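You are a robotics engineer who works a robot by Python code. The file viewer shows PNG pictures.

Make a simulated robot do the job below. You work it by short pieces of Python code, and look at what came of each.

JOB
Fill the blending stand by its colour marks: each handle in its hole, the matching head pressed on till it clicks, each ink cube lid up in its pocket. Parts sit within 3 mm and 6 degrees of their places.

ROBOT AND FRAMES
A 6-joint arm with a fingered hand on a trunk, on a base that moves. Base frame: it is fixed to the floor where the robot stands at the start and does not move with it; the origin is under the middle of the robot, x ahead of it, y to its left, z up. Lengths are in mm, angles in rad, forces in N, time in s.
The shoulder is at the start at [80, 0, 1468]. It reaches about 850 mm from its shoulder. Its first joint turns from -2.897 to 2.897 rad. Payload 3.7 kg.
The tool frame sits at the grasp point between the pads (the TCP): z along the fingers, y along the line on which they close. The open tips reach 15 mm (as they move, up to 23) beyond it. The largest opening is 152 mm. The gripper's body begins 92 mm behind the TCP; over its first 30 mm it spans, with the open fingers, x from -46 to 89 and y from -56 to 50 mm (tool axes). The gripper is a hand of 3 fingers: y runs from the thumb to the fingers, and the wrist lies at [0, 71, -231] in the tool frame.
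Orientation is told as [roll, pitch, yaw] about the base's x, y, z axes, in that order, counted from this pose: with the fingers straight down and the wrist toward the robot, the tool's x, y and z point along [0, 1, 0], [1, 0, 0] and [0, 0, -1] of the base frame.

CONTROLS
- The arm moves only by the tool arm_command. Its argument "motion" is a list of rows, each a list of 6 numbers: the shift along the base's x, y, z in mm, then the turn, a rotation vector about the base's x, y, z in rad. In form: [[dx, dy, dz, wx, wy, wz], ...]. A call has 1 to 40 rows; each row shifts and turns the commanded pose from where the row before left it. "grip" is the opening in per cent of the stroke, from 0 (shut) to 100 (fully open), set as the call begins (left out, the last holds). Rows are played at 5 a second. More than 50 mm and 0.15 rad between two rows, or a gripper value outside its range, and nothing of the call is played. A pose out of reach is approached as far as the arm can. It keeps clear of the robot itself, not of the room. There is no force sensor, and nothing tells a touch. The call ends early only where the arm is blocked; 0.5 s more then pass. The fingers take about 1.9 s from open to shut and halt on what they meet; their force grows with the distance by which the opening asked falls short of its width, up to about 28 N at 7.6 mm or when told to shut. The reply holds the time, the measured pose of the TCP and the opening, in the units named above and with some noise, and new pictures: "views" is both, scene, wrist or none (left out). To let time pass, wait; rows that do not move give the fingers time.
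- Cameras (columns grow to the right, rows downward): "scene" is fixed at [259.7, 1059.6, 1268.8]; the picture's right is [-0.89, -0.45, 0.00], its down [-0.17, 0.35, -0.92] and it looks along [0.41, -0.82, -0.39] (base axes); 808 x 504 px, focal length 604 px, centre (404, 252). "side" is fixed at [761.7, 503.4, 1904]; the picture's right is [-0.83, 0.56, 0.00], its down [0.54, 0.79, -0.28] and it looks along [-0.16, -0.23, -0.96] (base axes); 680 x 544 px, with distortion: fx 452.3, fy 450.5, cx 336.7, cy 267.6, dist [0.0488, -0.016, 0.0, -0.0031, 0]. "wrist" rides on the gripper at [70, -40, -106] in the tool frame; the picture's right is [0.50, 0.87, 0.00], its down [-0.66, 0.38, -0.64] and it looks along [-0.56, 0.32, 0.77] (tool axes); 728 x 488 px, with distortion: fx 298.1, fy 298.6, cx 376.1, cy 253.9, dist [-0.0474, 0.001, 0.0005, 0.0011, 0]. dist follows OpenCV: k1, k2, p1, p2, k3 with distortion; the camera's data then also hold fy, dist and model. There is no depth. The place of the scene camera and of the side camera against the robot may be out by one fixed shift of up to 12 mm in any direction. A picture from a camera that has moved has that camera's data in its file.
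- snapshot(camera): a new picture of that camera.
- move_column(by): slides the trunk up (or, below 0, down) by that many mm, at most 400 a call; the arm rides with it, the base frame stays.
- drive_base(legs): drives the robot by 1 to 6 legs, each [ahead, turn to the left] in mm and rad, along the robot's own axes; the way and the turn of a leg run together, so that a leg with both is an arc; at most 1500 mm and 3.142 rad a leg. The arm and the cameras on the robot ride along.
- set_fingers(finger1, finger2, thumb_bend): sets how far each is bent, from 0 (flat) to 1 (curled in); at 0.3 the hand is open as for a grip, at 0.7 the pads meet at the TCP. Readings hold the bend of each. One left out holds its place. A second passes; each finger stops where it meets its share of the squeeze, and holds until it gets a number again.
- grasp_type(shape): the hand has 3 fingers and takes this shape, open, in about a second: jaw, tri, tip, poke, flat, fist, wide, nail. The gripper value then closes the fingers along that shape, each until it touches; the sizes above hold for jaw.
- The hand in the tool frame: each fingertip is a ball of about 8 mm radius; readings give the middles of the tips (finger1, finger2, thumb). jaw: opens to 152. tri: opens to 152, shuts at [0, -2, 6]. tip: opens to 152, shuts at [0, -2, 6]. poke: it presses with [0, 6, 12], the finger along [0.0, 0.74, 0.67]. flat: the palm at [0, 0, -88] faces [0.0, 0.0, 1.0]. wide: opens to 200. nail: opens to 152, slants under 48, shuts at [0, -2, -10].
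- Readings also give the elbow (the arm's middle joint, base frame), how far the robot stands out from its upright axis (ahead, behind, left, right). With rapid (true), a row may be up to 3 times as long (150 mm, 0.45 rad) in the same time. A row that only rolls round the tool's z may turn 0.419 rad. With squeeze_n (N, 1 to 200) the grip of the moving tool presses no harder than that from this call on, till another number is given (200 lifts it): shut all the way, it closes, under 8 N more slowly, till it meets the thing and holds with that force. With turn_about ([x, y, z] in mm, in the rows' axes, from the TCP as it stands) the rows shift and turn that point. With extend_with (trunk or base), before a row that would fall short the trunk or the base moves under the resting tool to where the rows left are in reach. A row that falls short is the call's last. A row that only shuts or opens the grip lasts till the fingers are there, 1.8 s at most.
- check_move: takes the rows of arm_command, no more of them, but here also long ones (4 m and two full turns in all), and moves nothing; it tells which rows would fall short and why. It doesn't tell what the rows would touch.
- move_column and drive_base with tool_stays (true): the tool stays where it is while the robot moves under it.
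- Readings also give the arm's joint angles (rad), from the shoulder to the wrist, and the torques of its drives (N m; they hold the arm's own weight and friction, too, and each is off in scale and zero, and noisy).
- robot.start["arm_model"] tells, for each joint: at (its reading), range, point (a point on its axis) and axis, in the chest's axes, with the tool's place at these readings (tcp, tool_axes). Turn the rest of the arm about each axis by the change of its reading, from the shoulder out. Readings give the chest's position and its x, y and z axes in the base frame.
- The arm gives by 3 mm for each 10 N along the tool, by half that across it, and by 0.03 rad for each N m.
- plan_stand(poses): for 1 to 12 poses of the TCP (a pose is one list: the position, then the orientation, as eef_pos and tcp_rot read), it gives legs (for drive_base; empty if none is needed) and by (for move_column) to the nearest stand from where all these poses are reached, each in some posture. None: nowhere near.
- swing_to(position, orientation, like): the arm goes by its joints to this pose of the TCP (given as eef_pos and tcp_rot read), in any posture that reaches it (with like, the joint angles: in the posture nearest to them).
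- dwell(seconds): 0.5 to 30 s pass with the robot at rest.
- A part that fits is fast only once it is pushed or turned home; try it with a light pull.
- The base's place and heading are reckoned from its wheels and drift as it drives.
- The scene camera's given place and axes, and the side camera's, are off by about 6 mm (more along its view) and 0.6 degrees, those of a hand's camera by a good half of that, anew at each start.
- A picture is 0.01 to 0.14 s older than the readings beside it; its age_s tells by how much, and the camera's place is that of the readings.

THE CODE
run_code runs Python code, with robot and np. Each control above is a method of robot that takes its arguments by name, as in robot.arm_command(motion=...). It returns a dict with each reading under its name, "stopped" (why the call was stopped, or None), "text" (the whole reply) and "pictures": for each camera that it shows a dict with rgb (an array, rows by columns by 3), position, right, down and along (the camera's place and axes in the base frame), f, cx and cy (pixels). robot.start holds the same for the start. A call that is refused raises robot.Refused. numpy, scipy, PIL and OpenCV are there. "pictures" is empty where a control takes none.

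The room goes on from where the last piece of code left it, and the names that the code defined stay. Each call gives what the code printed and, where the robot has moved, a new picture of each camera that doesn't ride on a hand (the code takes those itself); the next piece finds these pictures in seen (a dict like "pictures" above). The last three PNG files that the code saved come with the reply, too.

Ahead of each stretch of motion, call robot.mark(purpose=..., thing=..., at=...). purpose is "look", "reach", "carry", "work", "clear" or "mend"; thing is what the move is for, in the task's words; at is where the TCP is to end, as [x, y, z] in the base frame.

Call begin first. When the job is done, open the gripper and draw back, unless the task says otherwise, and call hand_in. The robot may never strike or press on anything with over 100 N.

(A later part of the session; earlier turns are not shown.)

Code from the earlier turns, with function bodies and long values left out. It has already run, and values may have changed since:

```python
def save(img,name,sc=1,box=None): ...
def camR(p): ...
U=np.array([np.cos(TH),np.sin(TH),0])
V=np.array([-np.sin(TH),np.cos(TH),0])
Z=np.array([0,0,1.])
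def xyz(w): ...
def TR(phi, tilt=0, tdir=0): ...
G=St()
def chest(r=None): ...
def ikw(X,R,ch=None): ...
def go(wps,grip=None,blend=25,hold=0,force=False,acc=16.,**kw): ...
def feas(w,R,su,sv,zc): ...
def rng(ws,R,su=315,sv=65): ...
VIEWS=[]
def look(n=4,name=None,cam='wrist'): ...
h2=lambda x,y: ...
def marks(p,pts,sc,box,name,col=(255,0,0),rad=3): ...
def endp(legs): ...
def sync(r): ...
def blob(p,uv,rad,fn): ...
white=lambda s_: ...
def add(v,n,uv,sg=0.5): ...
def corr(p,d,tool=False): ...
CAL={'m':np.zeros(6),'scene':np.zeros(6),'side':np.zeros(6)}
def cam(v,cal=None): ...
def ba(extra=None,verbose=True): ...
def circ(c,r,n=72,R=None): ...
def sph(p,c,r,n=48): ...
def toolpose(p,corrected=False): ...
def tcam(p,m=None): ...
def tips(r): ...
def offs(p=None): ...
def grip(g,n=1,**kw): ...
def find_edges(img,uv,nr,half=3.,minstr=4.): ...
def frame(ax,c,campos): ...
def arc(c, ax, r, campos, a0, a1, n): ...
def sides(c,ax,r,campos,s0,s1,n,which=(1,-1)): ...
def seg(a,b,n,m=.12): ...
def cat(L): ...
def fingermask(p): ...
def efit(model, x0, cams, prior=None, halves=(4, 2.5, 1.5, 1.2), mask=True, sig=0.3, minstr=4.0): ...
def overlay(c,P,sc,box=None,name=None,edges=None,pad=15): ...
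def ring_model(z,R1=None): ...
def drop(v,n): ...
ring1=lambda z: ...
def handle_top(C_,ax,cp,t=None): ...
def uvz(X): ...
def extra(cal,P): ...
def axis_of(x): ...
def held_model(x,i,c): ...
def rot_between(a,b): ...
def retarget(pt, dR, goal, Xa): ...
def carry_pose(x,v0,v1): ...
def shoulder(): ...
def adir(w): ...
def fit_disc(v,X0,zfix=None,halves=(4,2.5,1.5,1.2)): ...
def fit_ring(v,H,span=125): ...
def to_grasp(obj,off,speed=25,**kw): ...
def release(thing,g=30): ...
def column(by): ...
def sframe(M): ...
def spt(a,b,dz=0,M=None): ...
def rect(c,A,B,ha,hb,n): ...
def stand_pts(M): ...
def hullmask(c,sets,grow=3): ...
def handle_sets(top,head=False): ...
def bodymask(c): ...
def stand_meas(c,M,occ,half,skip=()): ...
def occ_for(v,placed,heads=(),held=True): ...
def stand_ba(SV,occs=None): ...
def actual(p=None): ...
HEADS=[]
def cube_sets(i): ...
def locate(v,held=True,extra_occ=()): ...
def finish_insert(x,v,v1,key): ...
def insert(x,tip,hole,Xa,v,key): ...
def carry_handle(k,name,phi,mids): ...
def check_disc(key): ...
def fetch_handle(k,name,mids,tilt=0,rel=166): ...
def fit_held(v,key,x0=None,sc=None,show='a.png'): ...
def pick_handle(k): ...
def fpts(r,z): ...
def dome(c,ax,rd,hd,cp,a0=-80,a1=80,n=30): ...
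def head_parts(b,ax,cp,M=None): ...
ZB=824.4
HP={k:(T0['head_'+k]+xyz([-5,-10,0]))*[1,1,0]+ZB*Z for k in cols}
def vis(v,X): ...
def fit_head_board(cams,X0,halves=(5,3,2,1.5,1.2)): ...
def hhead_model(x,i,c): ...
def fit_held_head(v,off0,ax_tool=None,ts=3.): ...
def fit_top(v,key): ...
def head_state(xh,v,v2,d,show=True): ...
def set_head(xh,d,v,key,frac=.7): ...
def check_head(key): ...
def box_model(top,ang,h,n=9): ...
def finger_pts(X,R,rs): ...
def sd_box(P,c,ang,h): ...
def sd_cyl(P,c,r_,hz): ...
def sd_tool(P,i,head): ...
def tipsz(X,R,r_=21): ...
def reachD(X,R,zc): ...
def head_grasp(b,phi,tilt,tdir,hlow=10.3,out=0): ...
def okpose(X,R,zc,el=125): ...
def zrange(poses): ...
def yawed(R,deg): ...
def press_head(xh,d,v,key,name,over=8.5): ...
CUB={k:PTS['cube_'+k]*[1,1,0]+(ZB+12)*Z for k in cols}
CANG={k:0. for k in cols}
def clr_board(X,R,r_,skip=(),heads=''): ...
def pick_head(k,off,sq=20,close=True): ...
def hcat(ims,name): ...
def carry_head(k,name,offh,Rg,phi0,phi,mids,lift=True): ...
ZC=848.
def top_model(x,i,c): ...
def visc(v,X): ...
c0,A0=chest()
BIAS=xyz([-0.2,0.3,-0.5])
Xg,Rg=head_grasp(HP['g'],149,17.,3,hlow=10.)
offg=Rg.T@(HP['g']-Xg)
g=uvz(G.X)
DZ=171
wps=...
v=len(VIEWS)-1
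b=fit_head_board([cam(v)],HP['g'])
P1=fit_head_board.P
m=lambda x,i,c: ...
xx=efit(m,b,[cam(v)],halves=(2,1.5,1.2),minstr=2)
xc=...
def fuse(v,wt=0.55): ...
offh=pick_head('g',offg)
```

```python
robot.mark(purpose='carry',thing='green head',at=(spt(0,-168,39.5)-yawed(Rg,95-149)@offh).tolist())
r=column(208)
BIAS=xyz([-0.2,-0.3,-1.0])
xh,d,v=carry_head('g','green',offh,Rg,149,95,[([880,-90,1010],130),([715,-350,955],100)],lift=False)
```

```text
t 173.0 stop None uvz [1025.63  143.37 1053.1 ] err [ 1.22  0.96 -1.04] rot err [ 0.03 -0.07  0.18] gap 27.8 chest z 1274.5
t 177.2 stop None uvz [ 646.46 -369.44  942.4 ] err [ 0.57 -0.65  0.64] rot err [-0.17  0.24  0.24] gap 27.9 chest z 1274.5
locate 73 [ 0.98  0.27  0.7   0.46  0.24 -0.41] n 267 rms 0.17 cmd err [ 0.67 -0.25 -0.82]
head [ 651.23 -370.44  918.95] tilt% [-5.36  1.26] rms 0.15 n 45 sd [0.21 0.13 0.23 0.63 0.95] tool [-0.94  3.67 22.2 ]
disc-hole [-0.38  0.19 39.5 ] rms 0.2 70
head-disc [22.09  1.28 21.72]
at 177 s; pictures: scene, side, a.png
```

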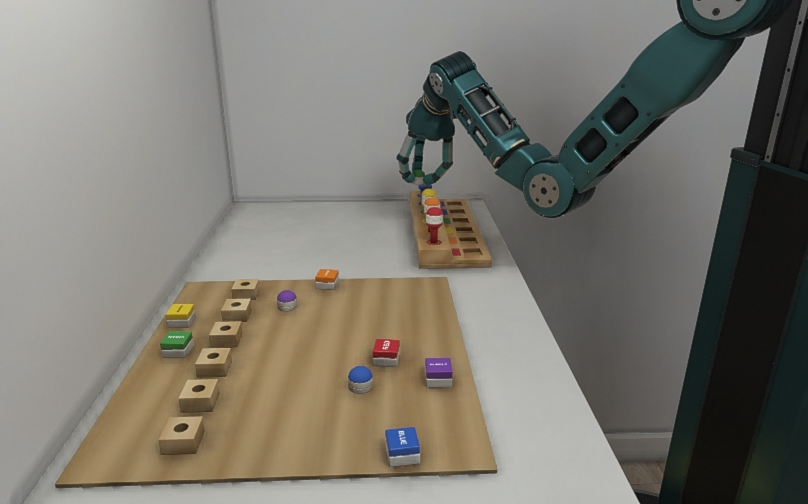

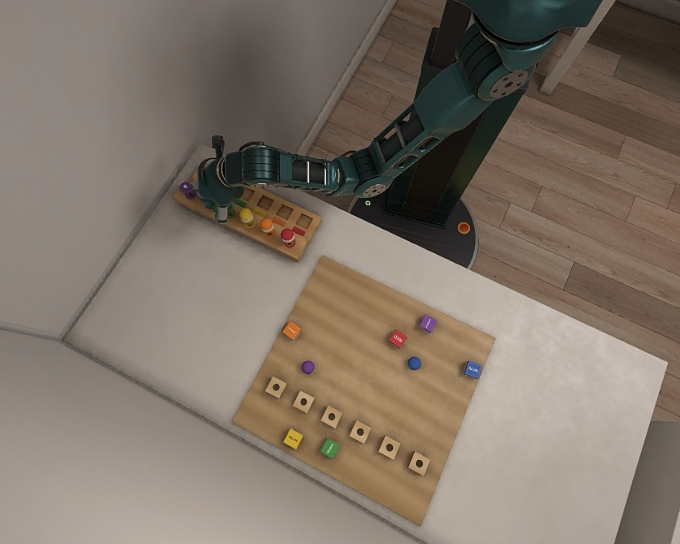

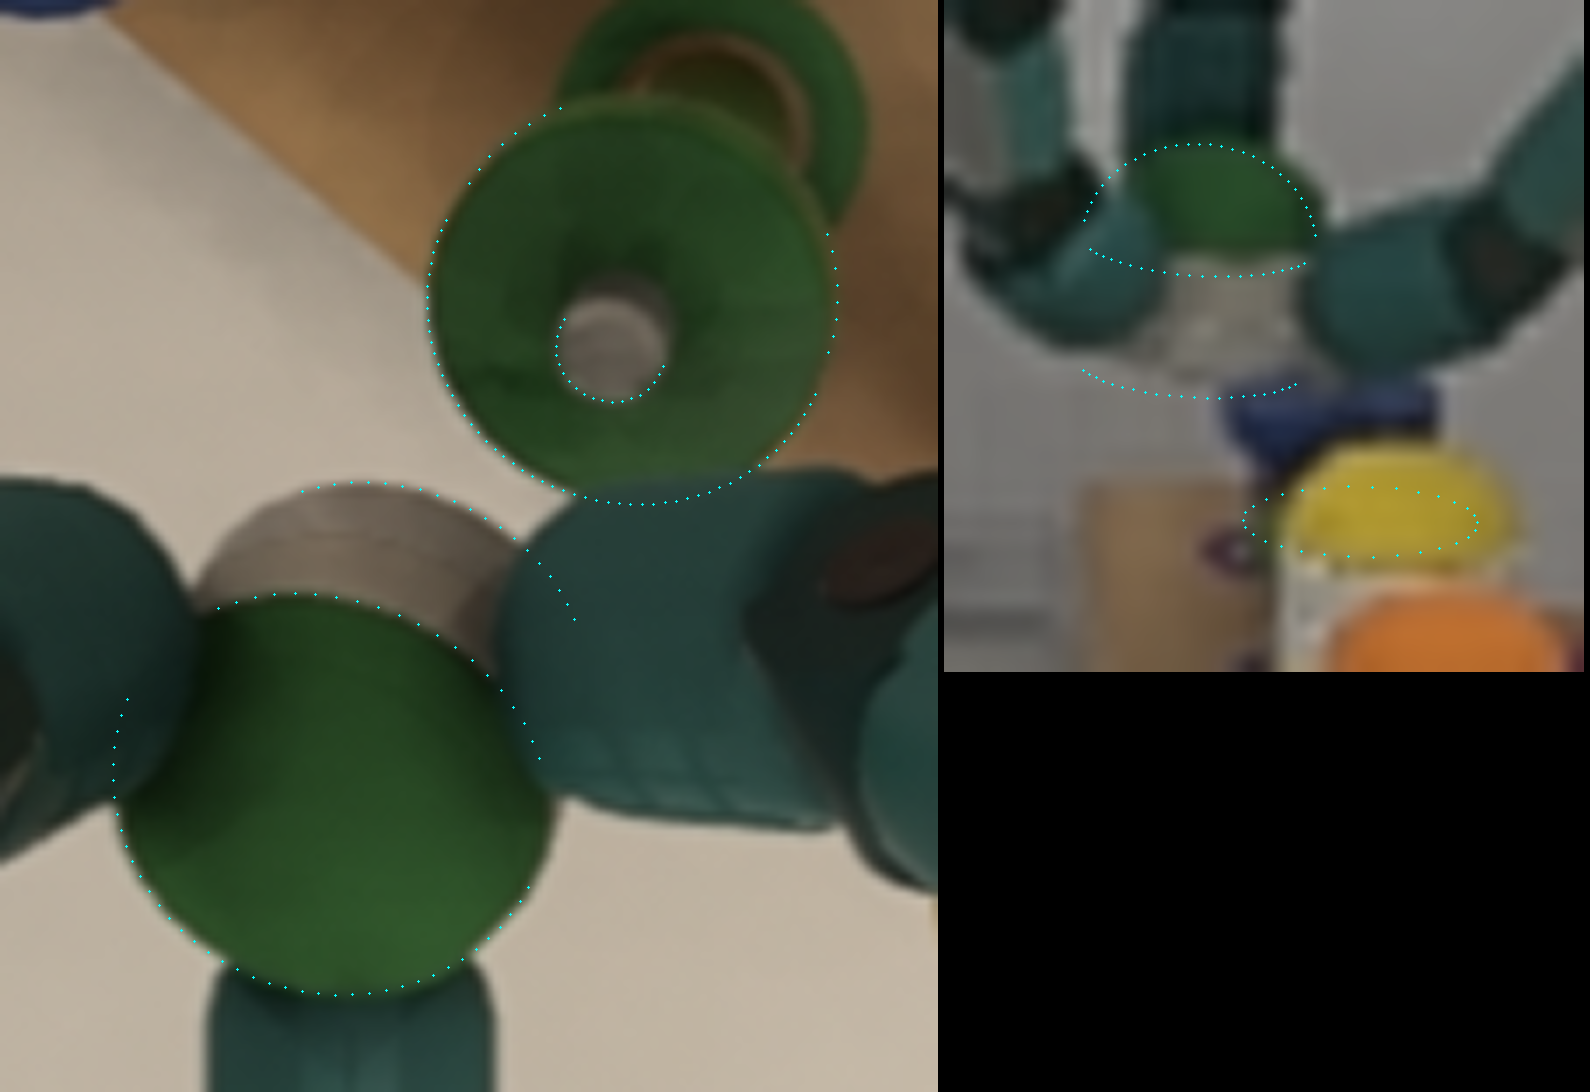

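```python
set_head.__defaults__=(0.6,)
press_head(xh,d,v,'g','green')
```

```text
t 178.5 stop None uvz [ 626.   -369.68  927.1 ] err [ 1.49  0.55 -1.09] rot err [-0.06  0.09  0.19] gap 27.9 chest z 1274.5
locate 74 [ 0.11  0.77  0.35  0.7  -0.3  -0.79] n 270 rms 0.16 cmd err [ 0.49  0.1  -1.66]
left [ 0.1  -0.38 -7.17]
base-disc (if no slip) [-0.1   0.38  7.17] slip up,right [-0.17 -0.04] rms 0.38
t 180.4 stop None uvz [ 626.55 -370.33  916.3 ] err [1.95 0.24 3.78] rot err [-0.19 -0.33  0.14] gap 27.7 chest z 1275.1
torque [ 0.5  -4.7   0.02 -2.64  0.27 -0.75 -0.14]
locate 75 [-0.27 -0.57  0.75  0.28 -0.11 -0.08] n 266 rms 0.16 cmd err [ 1.35 -0.87  4.11]
base-disc (if no slip) [ 0.99 -1.07 -2.7 ] slip up,right [0.55 0.02] rms 0.22
t 181.7 stop None uvz [ 626.78 -370.34  925.7 ] err [ 2.17  0.23 -0.32] rot err [ 0.01 -0.    0.27] gap 28.1 chest z 1273.3
locate 76 [ 0.34 -0.94  0.11  0.37 -0.13  0.6 ] n 272 rms 0.15 cmd err [ 1.02 -0.39 -1.33]
base-disc (if no slip) [ 0.54 -0.44  5.33] slip up,right [-0.17 -0.09] rms 0.17
at 182 s; pictures: scene, side, a.png
```

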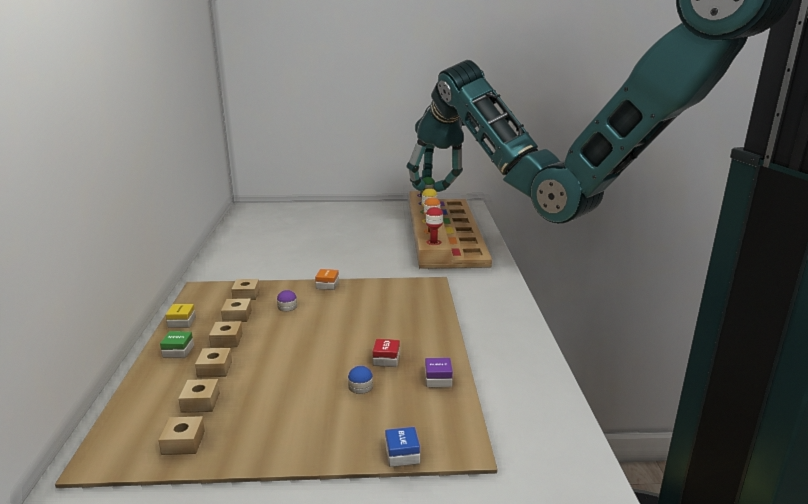

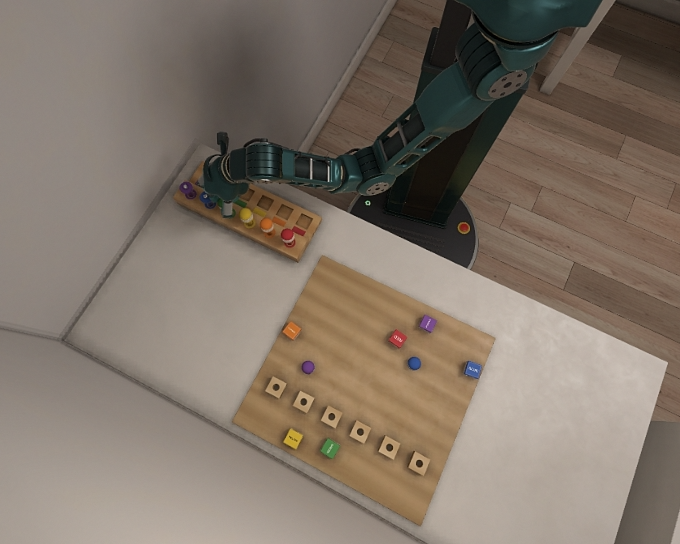

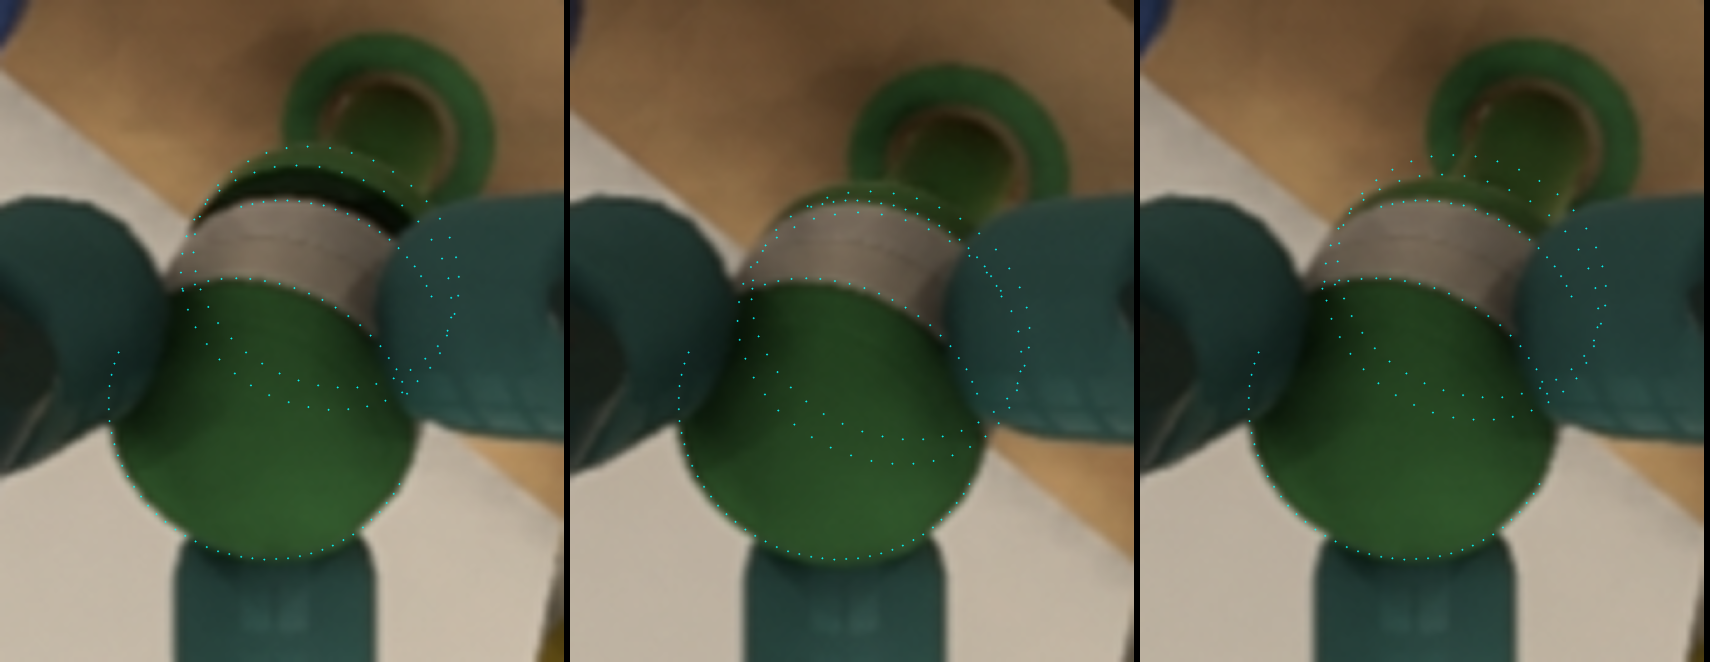

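```python
r=go([(G.X+[0,0,-5.9],None,5)],blend=0)
release('green head',28);HEADS.append(3);im=check_head('g')
BIAS=xyz([0.3,0.,-1.1])
Xg,Rg=head_grasp(HP['b'],134,0,0,11.2);offb=Rg.T@(HP['b']-Xg);print(clr_board(Xg,Rg,28.5),zrange([(Xg,Rg),(Xg+45*Z,Rg)]))
robot.mark(purpose='reach',thing='blue head',at=Xg.tolist())
g=uvz(G.X)
wps=[(xyz([g[0],g[1],g[2]+42]),None,30),(xyz([730,-270,962]),TR(105,8,-45)),(xyz([775,80,925]),TR(130)),(Xg-BIAS+42*Z,Rg)]
r=go(wps,blend=30,hold=1)
offh=pick_head('b',offb);print(offh)
```

```text
t 182.7 stop None uvz [ 625.53 -371.37  919.6 ] err [ 0.92 -0.79 -0.52] rot err [ 0.01 -0.    0.27] gap 28.1 chest z 1273.3
t 184.1 stop None uvz [ 625.34 -371.49  919.4 ] err [ 0.74 -0.92 -0.72] rot err [ 0.01 -0.    0.27] gap 43.1 chest z 1273.3
[[25.0, 14.0, 5.0], [-25.1, 14.1, 5.3], [0.3, -28.9, 6.0]] [0.6, 0.59, 0.59]
locate 77 [-0.58 -0.51  0.32  0.68 -0.52 -0.71] n 267 rms 0.17 cmd err [ 0.53 -0.74 -0.98]
head base - hole [ 1.44  0.25 37.74] rms 0.21
16.7 (1240, 1470)
t 188.0 stop None uvz [760.11 185.89 885.3 ] err [1.32 0.89 0.6 ] rot err [-0.05  0.02 -0.18] gap 43.4 chest z 1273.3
[759.95 186.09 824.4 ] 0.22509259179128757 [759.08 185.01 824.77]
t 189.2 stop None uvz [758.9  187.02 841.6 ] err [-0.23  1.18 -0.6 ] rot err [-0.16  0.05 -0.18] gap 43.5 chest z 1273.4
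in tool [-0.69  0.17 16.53] 0.30325176572622825
t 190.5 stop None uvz [758.81 187.07 841.7 ] err [-0.32  1.23 -0.5 ] rot err [-0.07 -0.04 -0.18] gap 27.9 chest z 1273.3
[[19.3, 11.0, 5.3], [-16.7, 9.6, 5.0], [-0.2, -18.6, 5.1]] [0.63, 0.65, 0.63]
head [758.54 187.53 825.15] tilt% [-1.41 -1.53] rms 0.18 n 57 sd [0.14 0.13 0.18 0.93 0.44] tool [-0.34  2.24 15.9 ]
[-0.34  2.24 15.9 ]
at 190 s; pictures: scene, side, a.png
```

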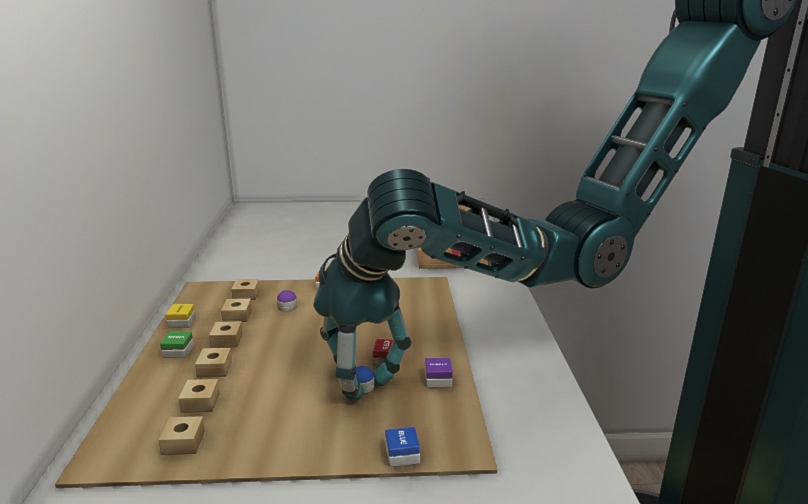

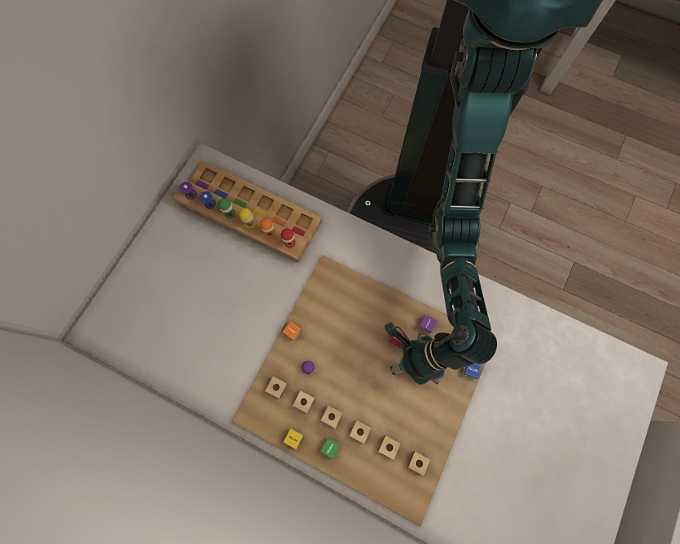

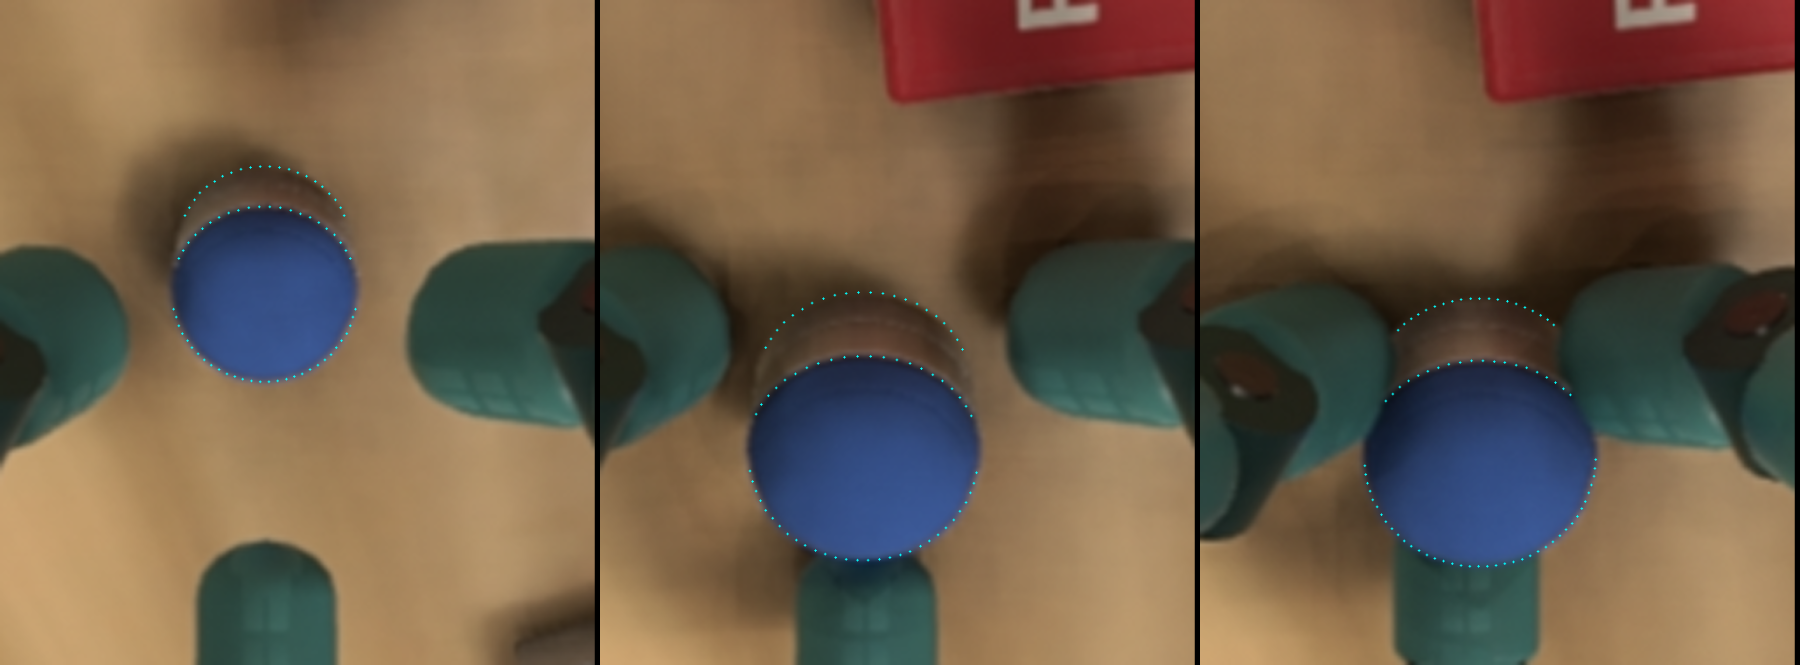

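```python
xh,d,v=carry_head('b','blue',offh*[1,1,0]+[0,0,16.4],Rg,134,95,[([775,100,915],130),([760,-200,940],113),([712,-410,945],98)])
```

```text
t 195.0 stop None uvz [ 648.24 -428.91  936.3 ] err [-0.12 -0.5  -0.43] rot err [-0.19 -0.13  0.2 ] gap 27.9 chest z 1273.3
locate 81 [ 1.46 -0.68 -0.94  0.24  0.08 -0.15] n 287 rms 0.13 cmd err [ 0.4  -0.4  -0.07]
head [ 649.3  -426.41  920.53] tilt% [-2.67 -0.14] rms 0.14 n 57 sd [0.12 0.12 0.17 0.58 0.69] tool [-0.73  2.41 16.12]
disc-hole [ 0.05  0.37 39.5 ] rms 0.18 80
head-disc [20.47  1.11 23.3 ]
at 195 s; pictures: scene, side, a.png
```

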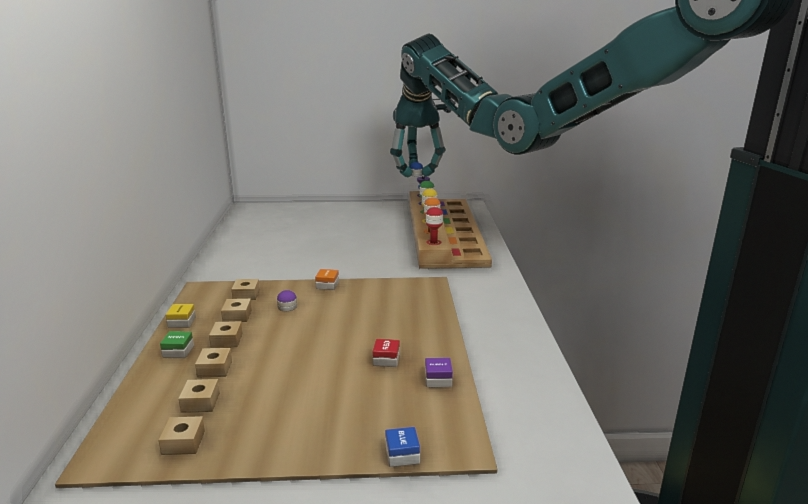

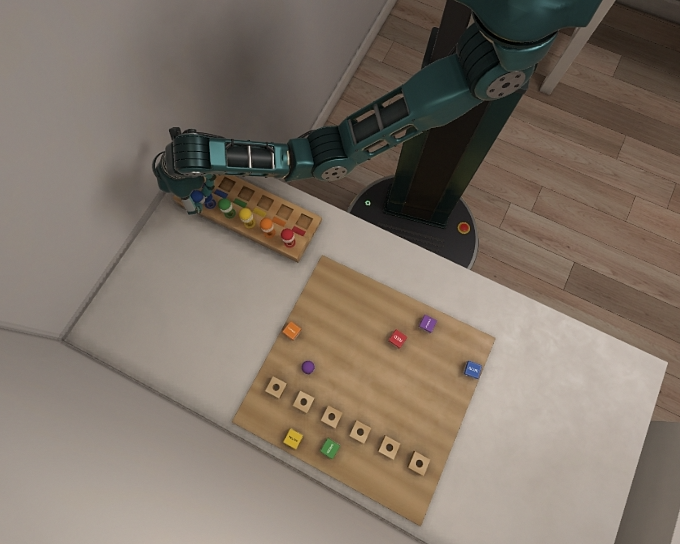

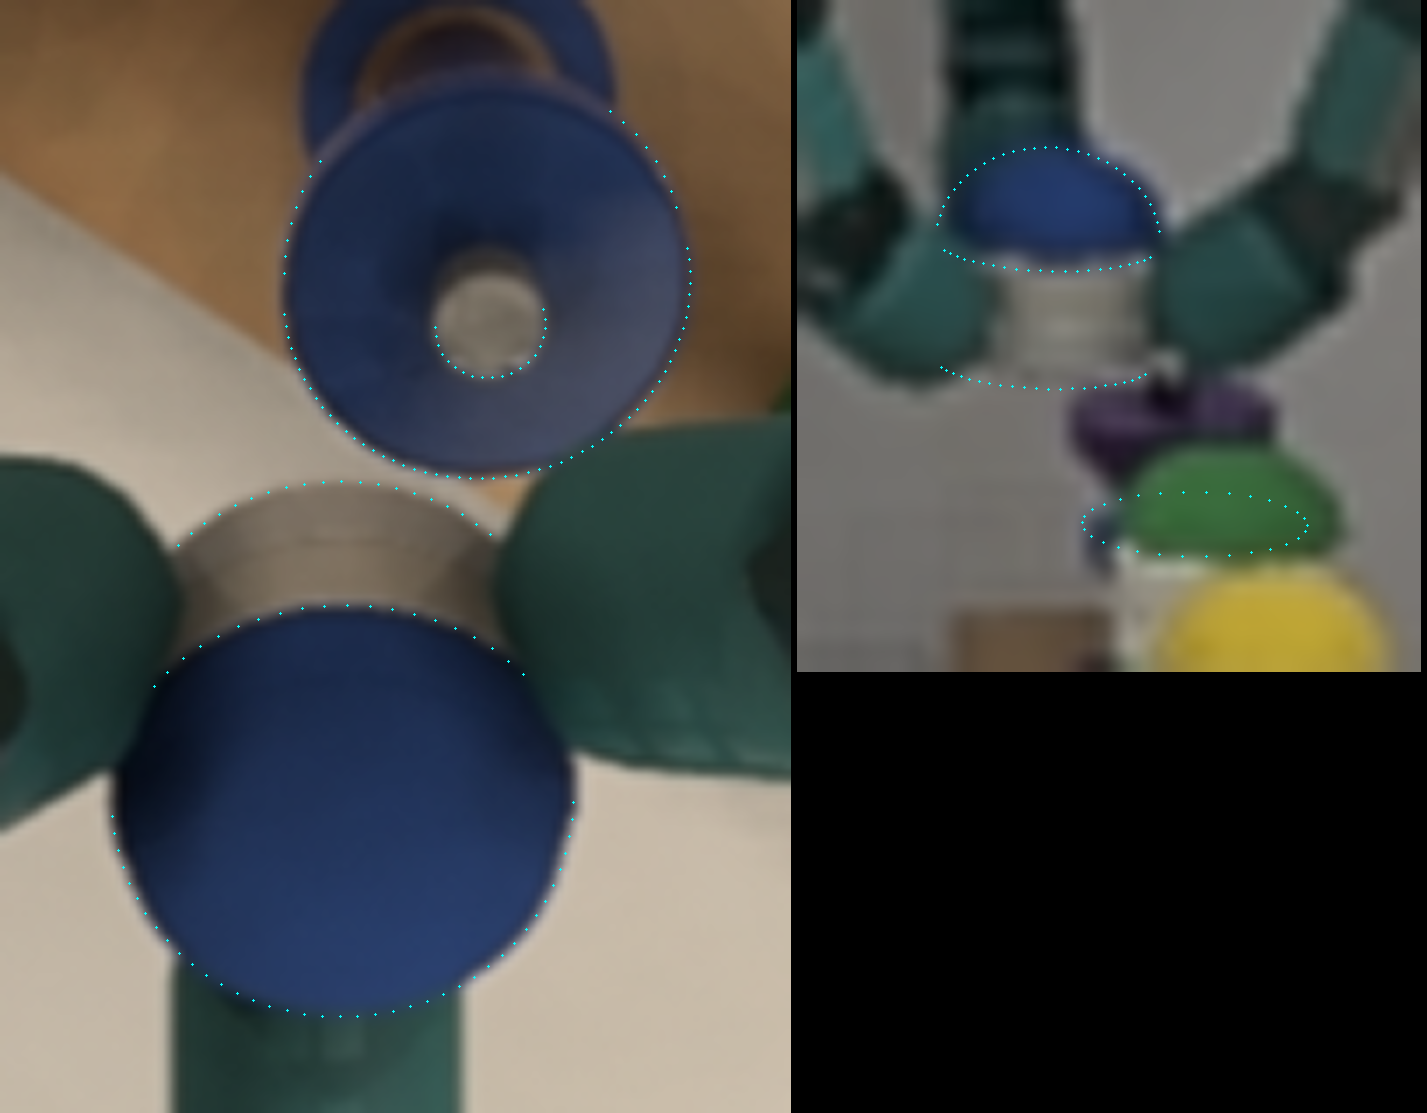

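```python
set_head.__defaults__=(0.3,)
press_head(xh,d,v,'b','blue')
```

```text
t 196.3 stop None uvz [ 629.54 -428.86  920.5 ] err [ 1.52  0.65 -0.93] rot err [-0.08  0.09  0.14] gap 27.9 chest z 1273.3
locate 82 [ 0.07  0.32  0.1   0.12 -0.54  0.42] n 269 rms 0.12 cmd err [ 1.1  -0.13 -1.12]
left [-0.67 -0.28 -6.95]
base-disc (if no slip) [0.67 0.28 6.95] slip up,right [-0.14  0.01] rms 0.33
t 198.2 stop None uvz [ 628.36 -431.41  912.1 ] err [ 0.95 -1.64  6.11] rot err [-0.34 -0.44  0.09] gap 28.6 chest z 1274.3
torque [-0.1  -5.46  0.   -2.68  0.22 -0.42  0.03]
locate 83 [ 0.05 -2.08 -0.36  0.64 -0.21 -1.62] n 259 rms 0.13 cmd err [ 1.29 -0.7   4.88]
base-disc (if no slip) [ 0.31 -0.64 -2.51] slip up,right [ 0.5  -0.07] rms 0.23
t 199.5 stop None uvz [ 628.61 -430.75  918.9 ] err [ 1.2  -0.98 -0.59] rot err [-0.06 -0.04  0.14] gap 28.5 chest z 1275.7
locate 84 [-0.93  0.68  0.6   1.13 -1.5   0.03] n 263 rms 0.15 cmd err [ 1.07 -0.88 -1.14]
base-disc (if no slip) [ 0.04 -0.71  4.99] slip up,right [-0.38 -0.03] rms 0.26
at 199 s; pictures: scene, side, a.png
```

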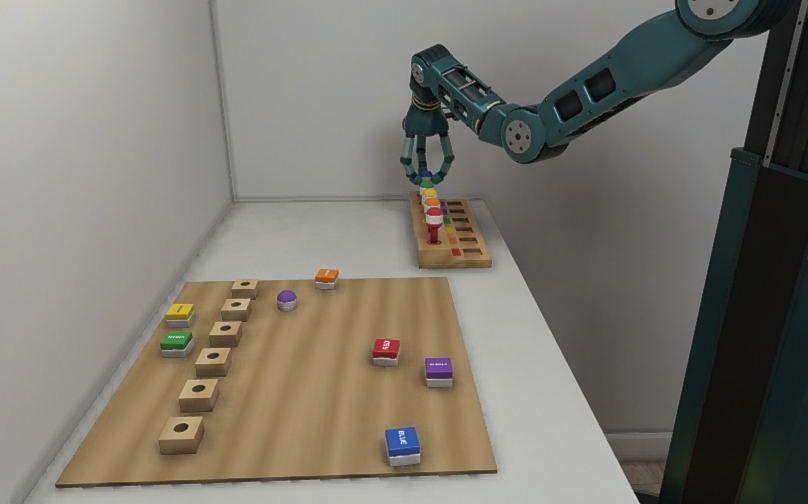

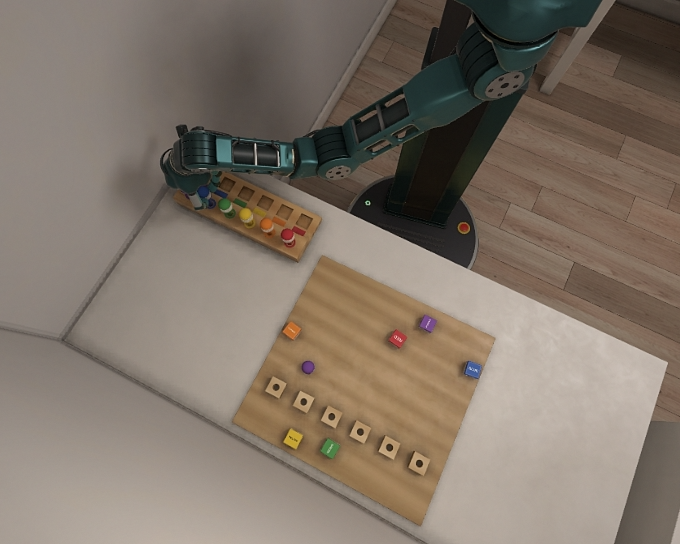

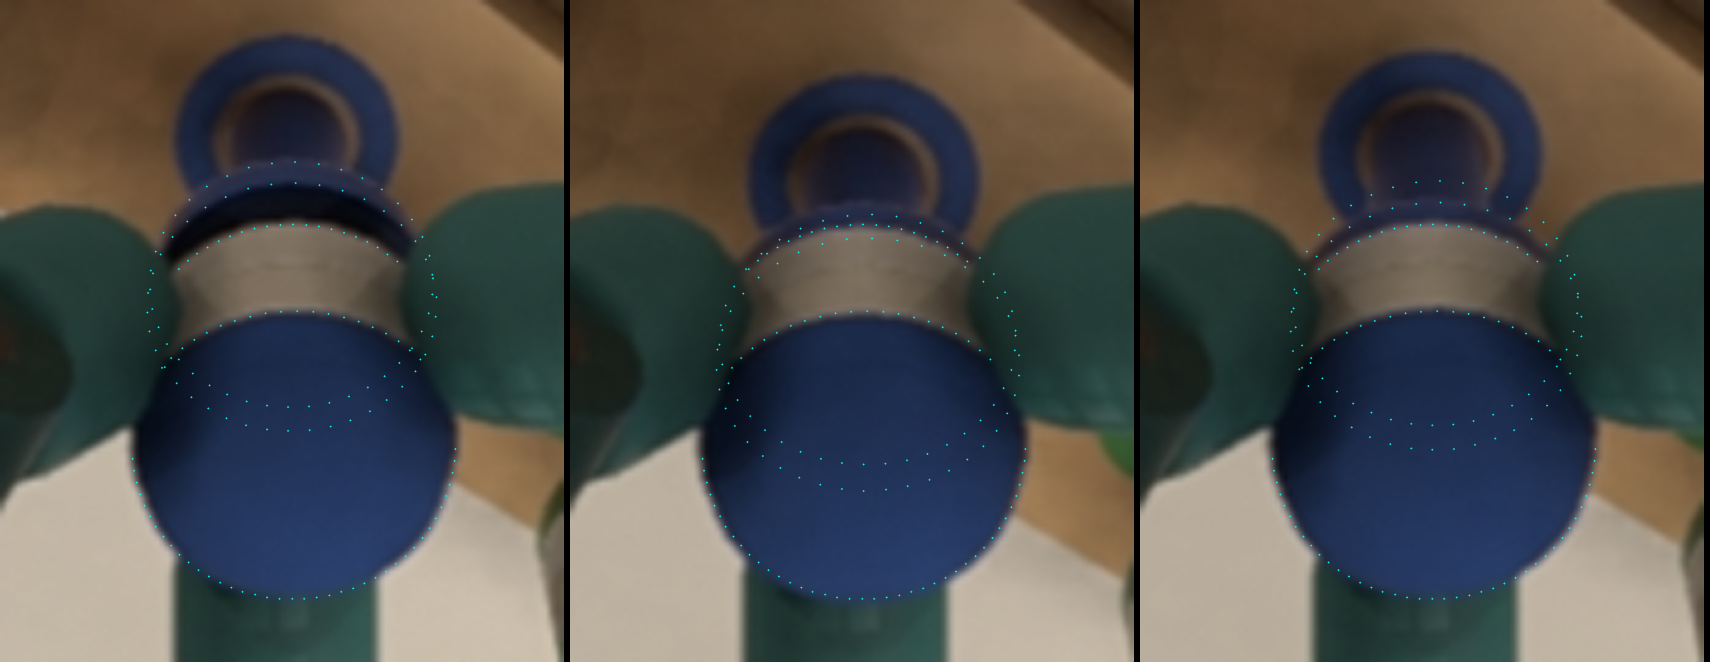

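```python
r=go([(G.X+[0,0,-5.6],None,5)],blend=0)
release('blue head',28);HEADS.append(4);im=check_head('b')
BIAS=xyz([0.6,-0.2,-0.9])
Xg,Rg=head_grasp(HP['p'],120,0,0,11.4);offp=Rg.T@(HP['p']-Xg);print(clr_board(Xg,Rg,28.5),zrange([(Xg,Rg),(Xg+45*Z,Rg)]))
robot.mark(purpose='reach',thing='purple head',at=Xg.tolist())
g=uvz(G.X)
wps=[(xyz([g[0],g[1],g[2]+42]),None,30),(xyz([730,-340,960]),TR(100)),(xyz([855,-75,910]),TR(117)),(Xg-BIAS+42*Z,Rg)]
r=go(wps,blend=30,hold=1)
offh=pick_head('p',offp);print(offh)
```

```text
t 200.4 stop None uvz [ 629.16 -431.4   915.  ] err [ 1.75 -1.63  1.11] rot err [ 0.   -0.14  0.14] gap 27.9 chest z 1275.7
t 201.5 stop None uvz [ 628.98 -431.53  914.9 ] err [ 1.57 -1.75  1.01] rot err [-0.11 -0.07  0.14] gap 43.9 chest z 1275.7
[[26.1, 15.6, 6.3], [-25.1, 13.7, 6.5], [0.8, -28.9, 5.6]] [0.59, 0.59, 0.59]
locate 85 [-0.34  0.49  0.24 -0.31  0.23 -0.65] n 257 rms 0.14 cmd err [ 1.1  -1.15 -0.59]
head base - hole [ 0.    0.65 38.4 ] rms 0.22
22.4 (1140, 1360)
t 205.0 stop None uvz [875.19 -28.99 884.3 ] err [ 0.68 -0.42 -0.4 ] rot err [-0.06 -0.1  -0.33] gap 43.8 chest z 1275.7
[875.35 -28.44 824.4 ] 0.20020269115703423 [875.11 -28.76 824.87]
t 206.1 stop None uvz [875.47 -28.69 842.7 ] err [ 0.84 -1.11  0.33] rot err [-0.06 -0.1  -0.33] gap 43.8 chest z 1275.7
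in tool [-0.95  0.18 17.41] 0.24110778041533573
t 207.4 stop None uvz [875.47 -28.69 842.6 ] err [ 0.84 -1.11  0.23] rot err [-0.06 -0.1  -0.33] gap 24.8 chest z 1275.7
[[18.8, 9.5, 5.3], [-17.2, 10.2, 5.5], [0.3, -18.4, 5.5]] [0.64, 0.64, 0.64]
head [876.03 -25.9  825.21] tilt% [ 0.75 -1.28] rms 0.17 n 54 sd [0.15 0.13 0.18 0.9  0.59] tool [-1.23  1.89 16.5 ]
[-1.23  1.89 16.5 ]
at 207 s; pictures: scene, side, a.png
```

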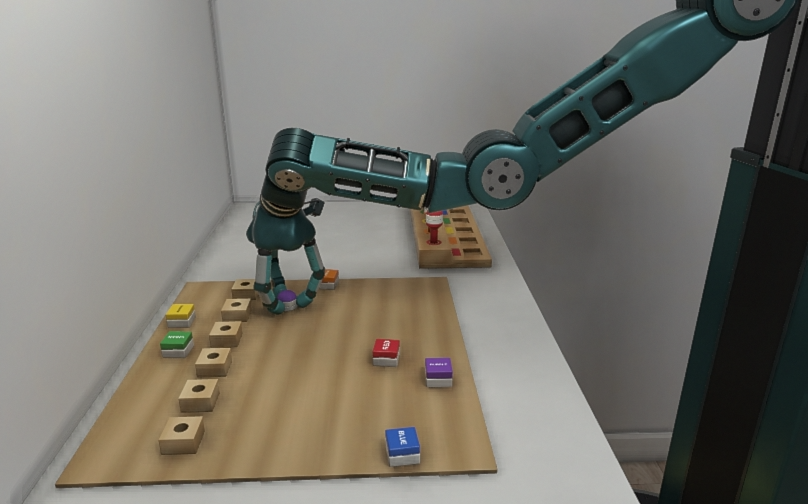

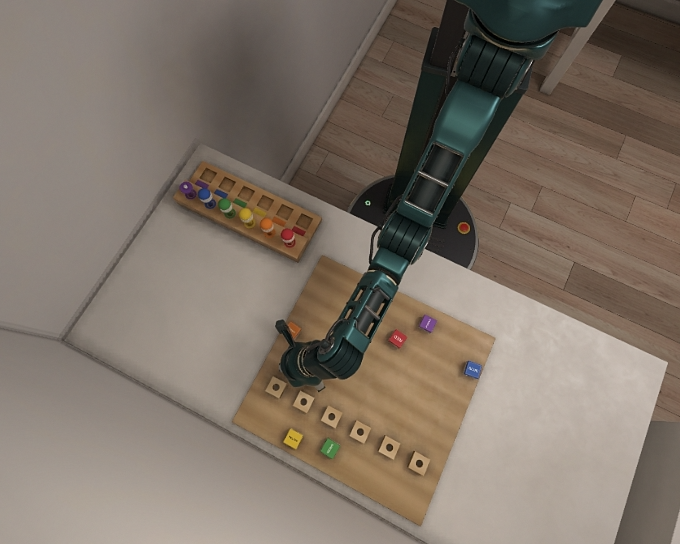

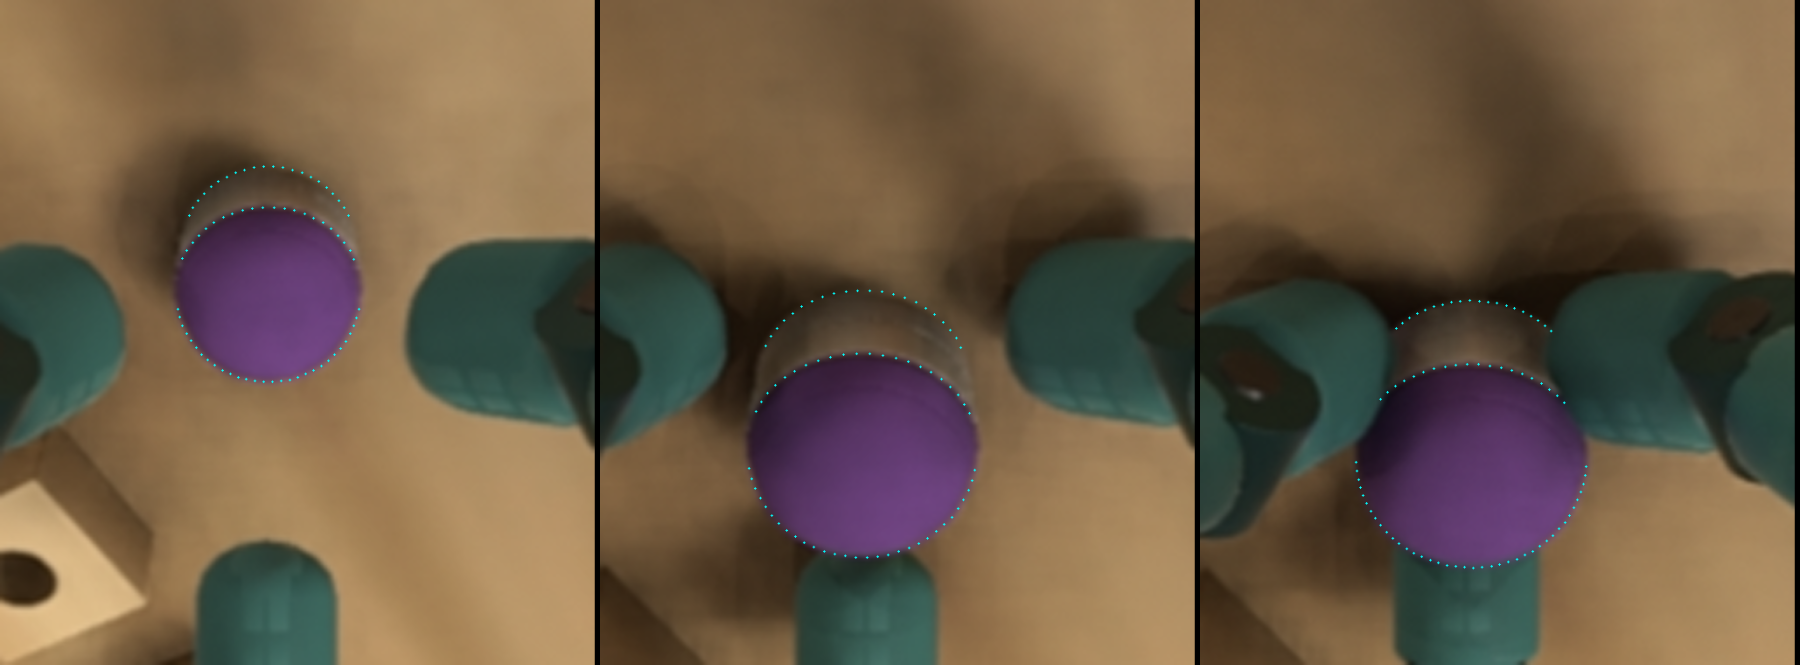

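```python
xh,d,v=carry_head('p','purple',offh*[1,1,0]+[0,0,16.8],Rg,120,93,[([850,-85,915],117),([765,-300,940],105),([695,-468,945],96)])
```

```text
t 211.3 stop None uvz [ 645.95 -483.96  935.1 ] err [-0.38 -0.05 -1.83] rot err [-0.06 -0.24 -0.09] gap 25.3 chest z 1275.7
locate 89 [ 1.43 -0.66  0.23 -0.42 -0.52 -0.31] n 327 rms 0.16 cmd err [ 0.13 -1.03 -1.42]
head [ 648.41 -482.82  918.52] tilt% [-1.99 -1.25] rms 0.14 n 53 sd [0.15 0.12 0.17 0.68 0.86] tool [-1.98  2.06 17.  ]
disc-hole [ 0.16  0.73 39.5 ] rms 0.38 77
head-disc [20.22  0.34 21.29]
at 211 s; pictures: scene, side, a.png
```

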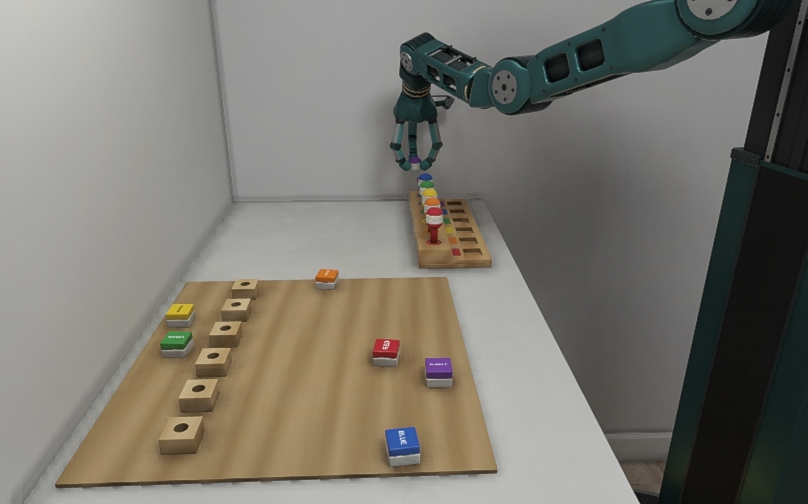

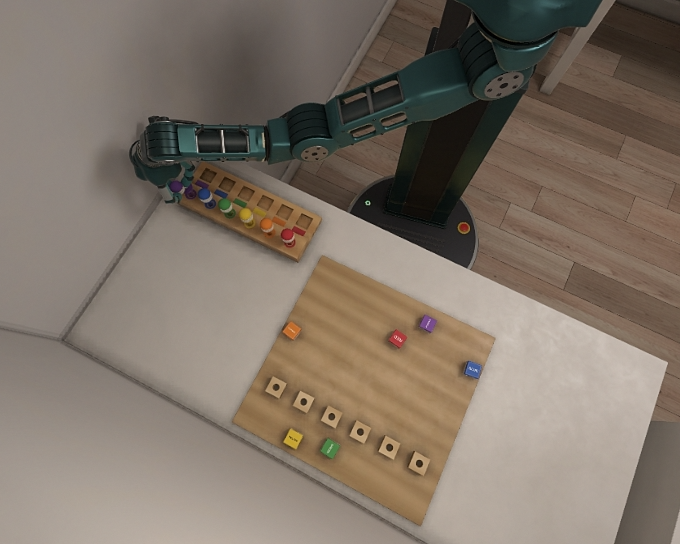

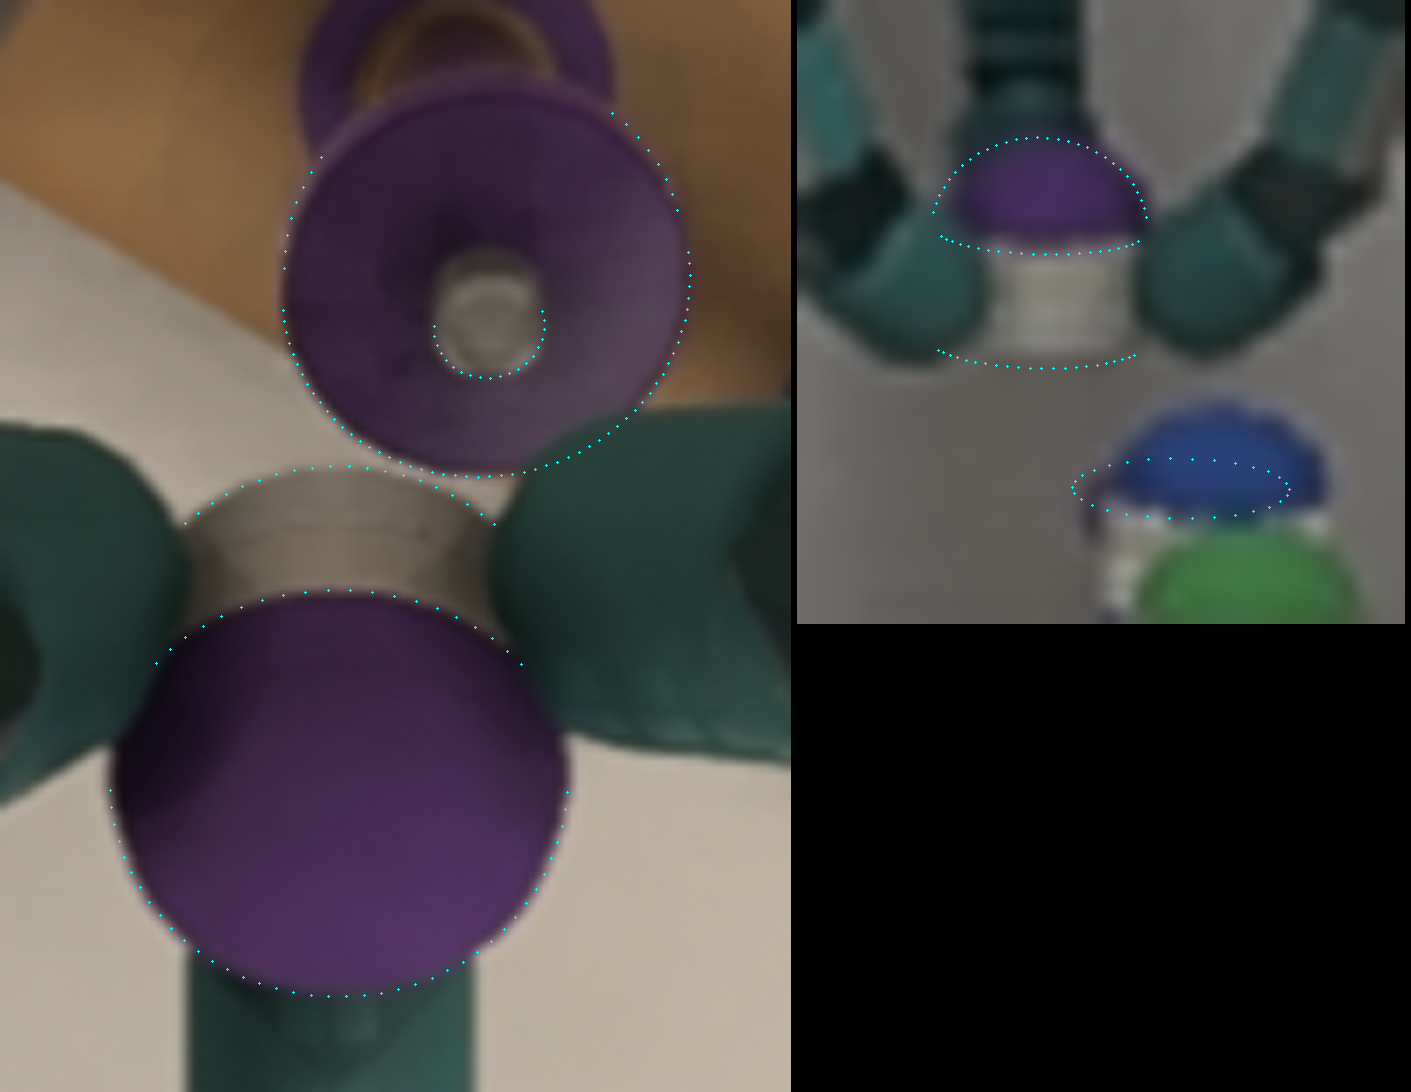

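```python
press_head(xh,d-0.3*V,v,'p','purple')
```

```text
t 212.6 stop None uvz [ 626.49 -484.87  922.5 ] err [ 0.28 -0.38 -1.16] rot err [ 0.06 -0.04  0.02] gap 25.3 chest z 1275.7
locate 90 [-0.56 -0.16  0.87 -1.    0.15  1.12] n 272 rms 0.14 cmd err [ 0.54 -0.4  -0.86]
left [-0.35 -0.69 -8.56]
base-disc (if no slip) [0.35 0.69 8.56] slip up,right [-0.15  0.01] rms 0.38
t 214.5 stop None uvz [ 627.74 -487.16  913.5 ] err [ 1.85 -2.05  6.9 ] rot err [-0.05 -0.31 -0.03] gap 25.2 chest z 1273.8
torque [ 0.54 -6.01  0.06 -2.58  0.19 -0.32 -0.04]
locate 91 [ 0.36 -0.77 -0.67 -2.17 -0.22  0.39] n 270 rms 0.15 cmd err [ 1.77 -1.57  5.64]
base-disc (if no slip) [ 1.32 -1.18 -2.01] slip up,right [ 0.69 -0.06] rms 0.3
t 215.8 stop None uvz [ 626.26 -486.11  919.6 ] err [ 0.37 -1.   -0.5 ] rot err [ 0.12  0.07 -0.03] gap 25.2 chest z 1274.4
locate 92 [ 0.54  0.38  0.34 -0.37 -0.51  1.04] n 265 rms 0.15 cmd err [ 0.79 -1.34 -1.25]
base-disc (if no slip) [ 0.29 -0.85  4.61] slip up,right [ 0.05 -0.02] rms 0.23
at 216 s; pictures: scene, side, a.png
```

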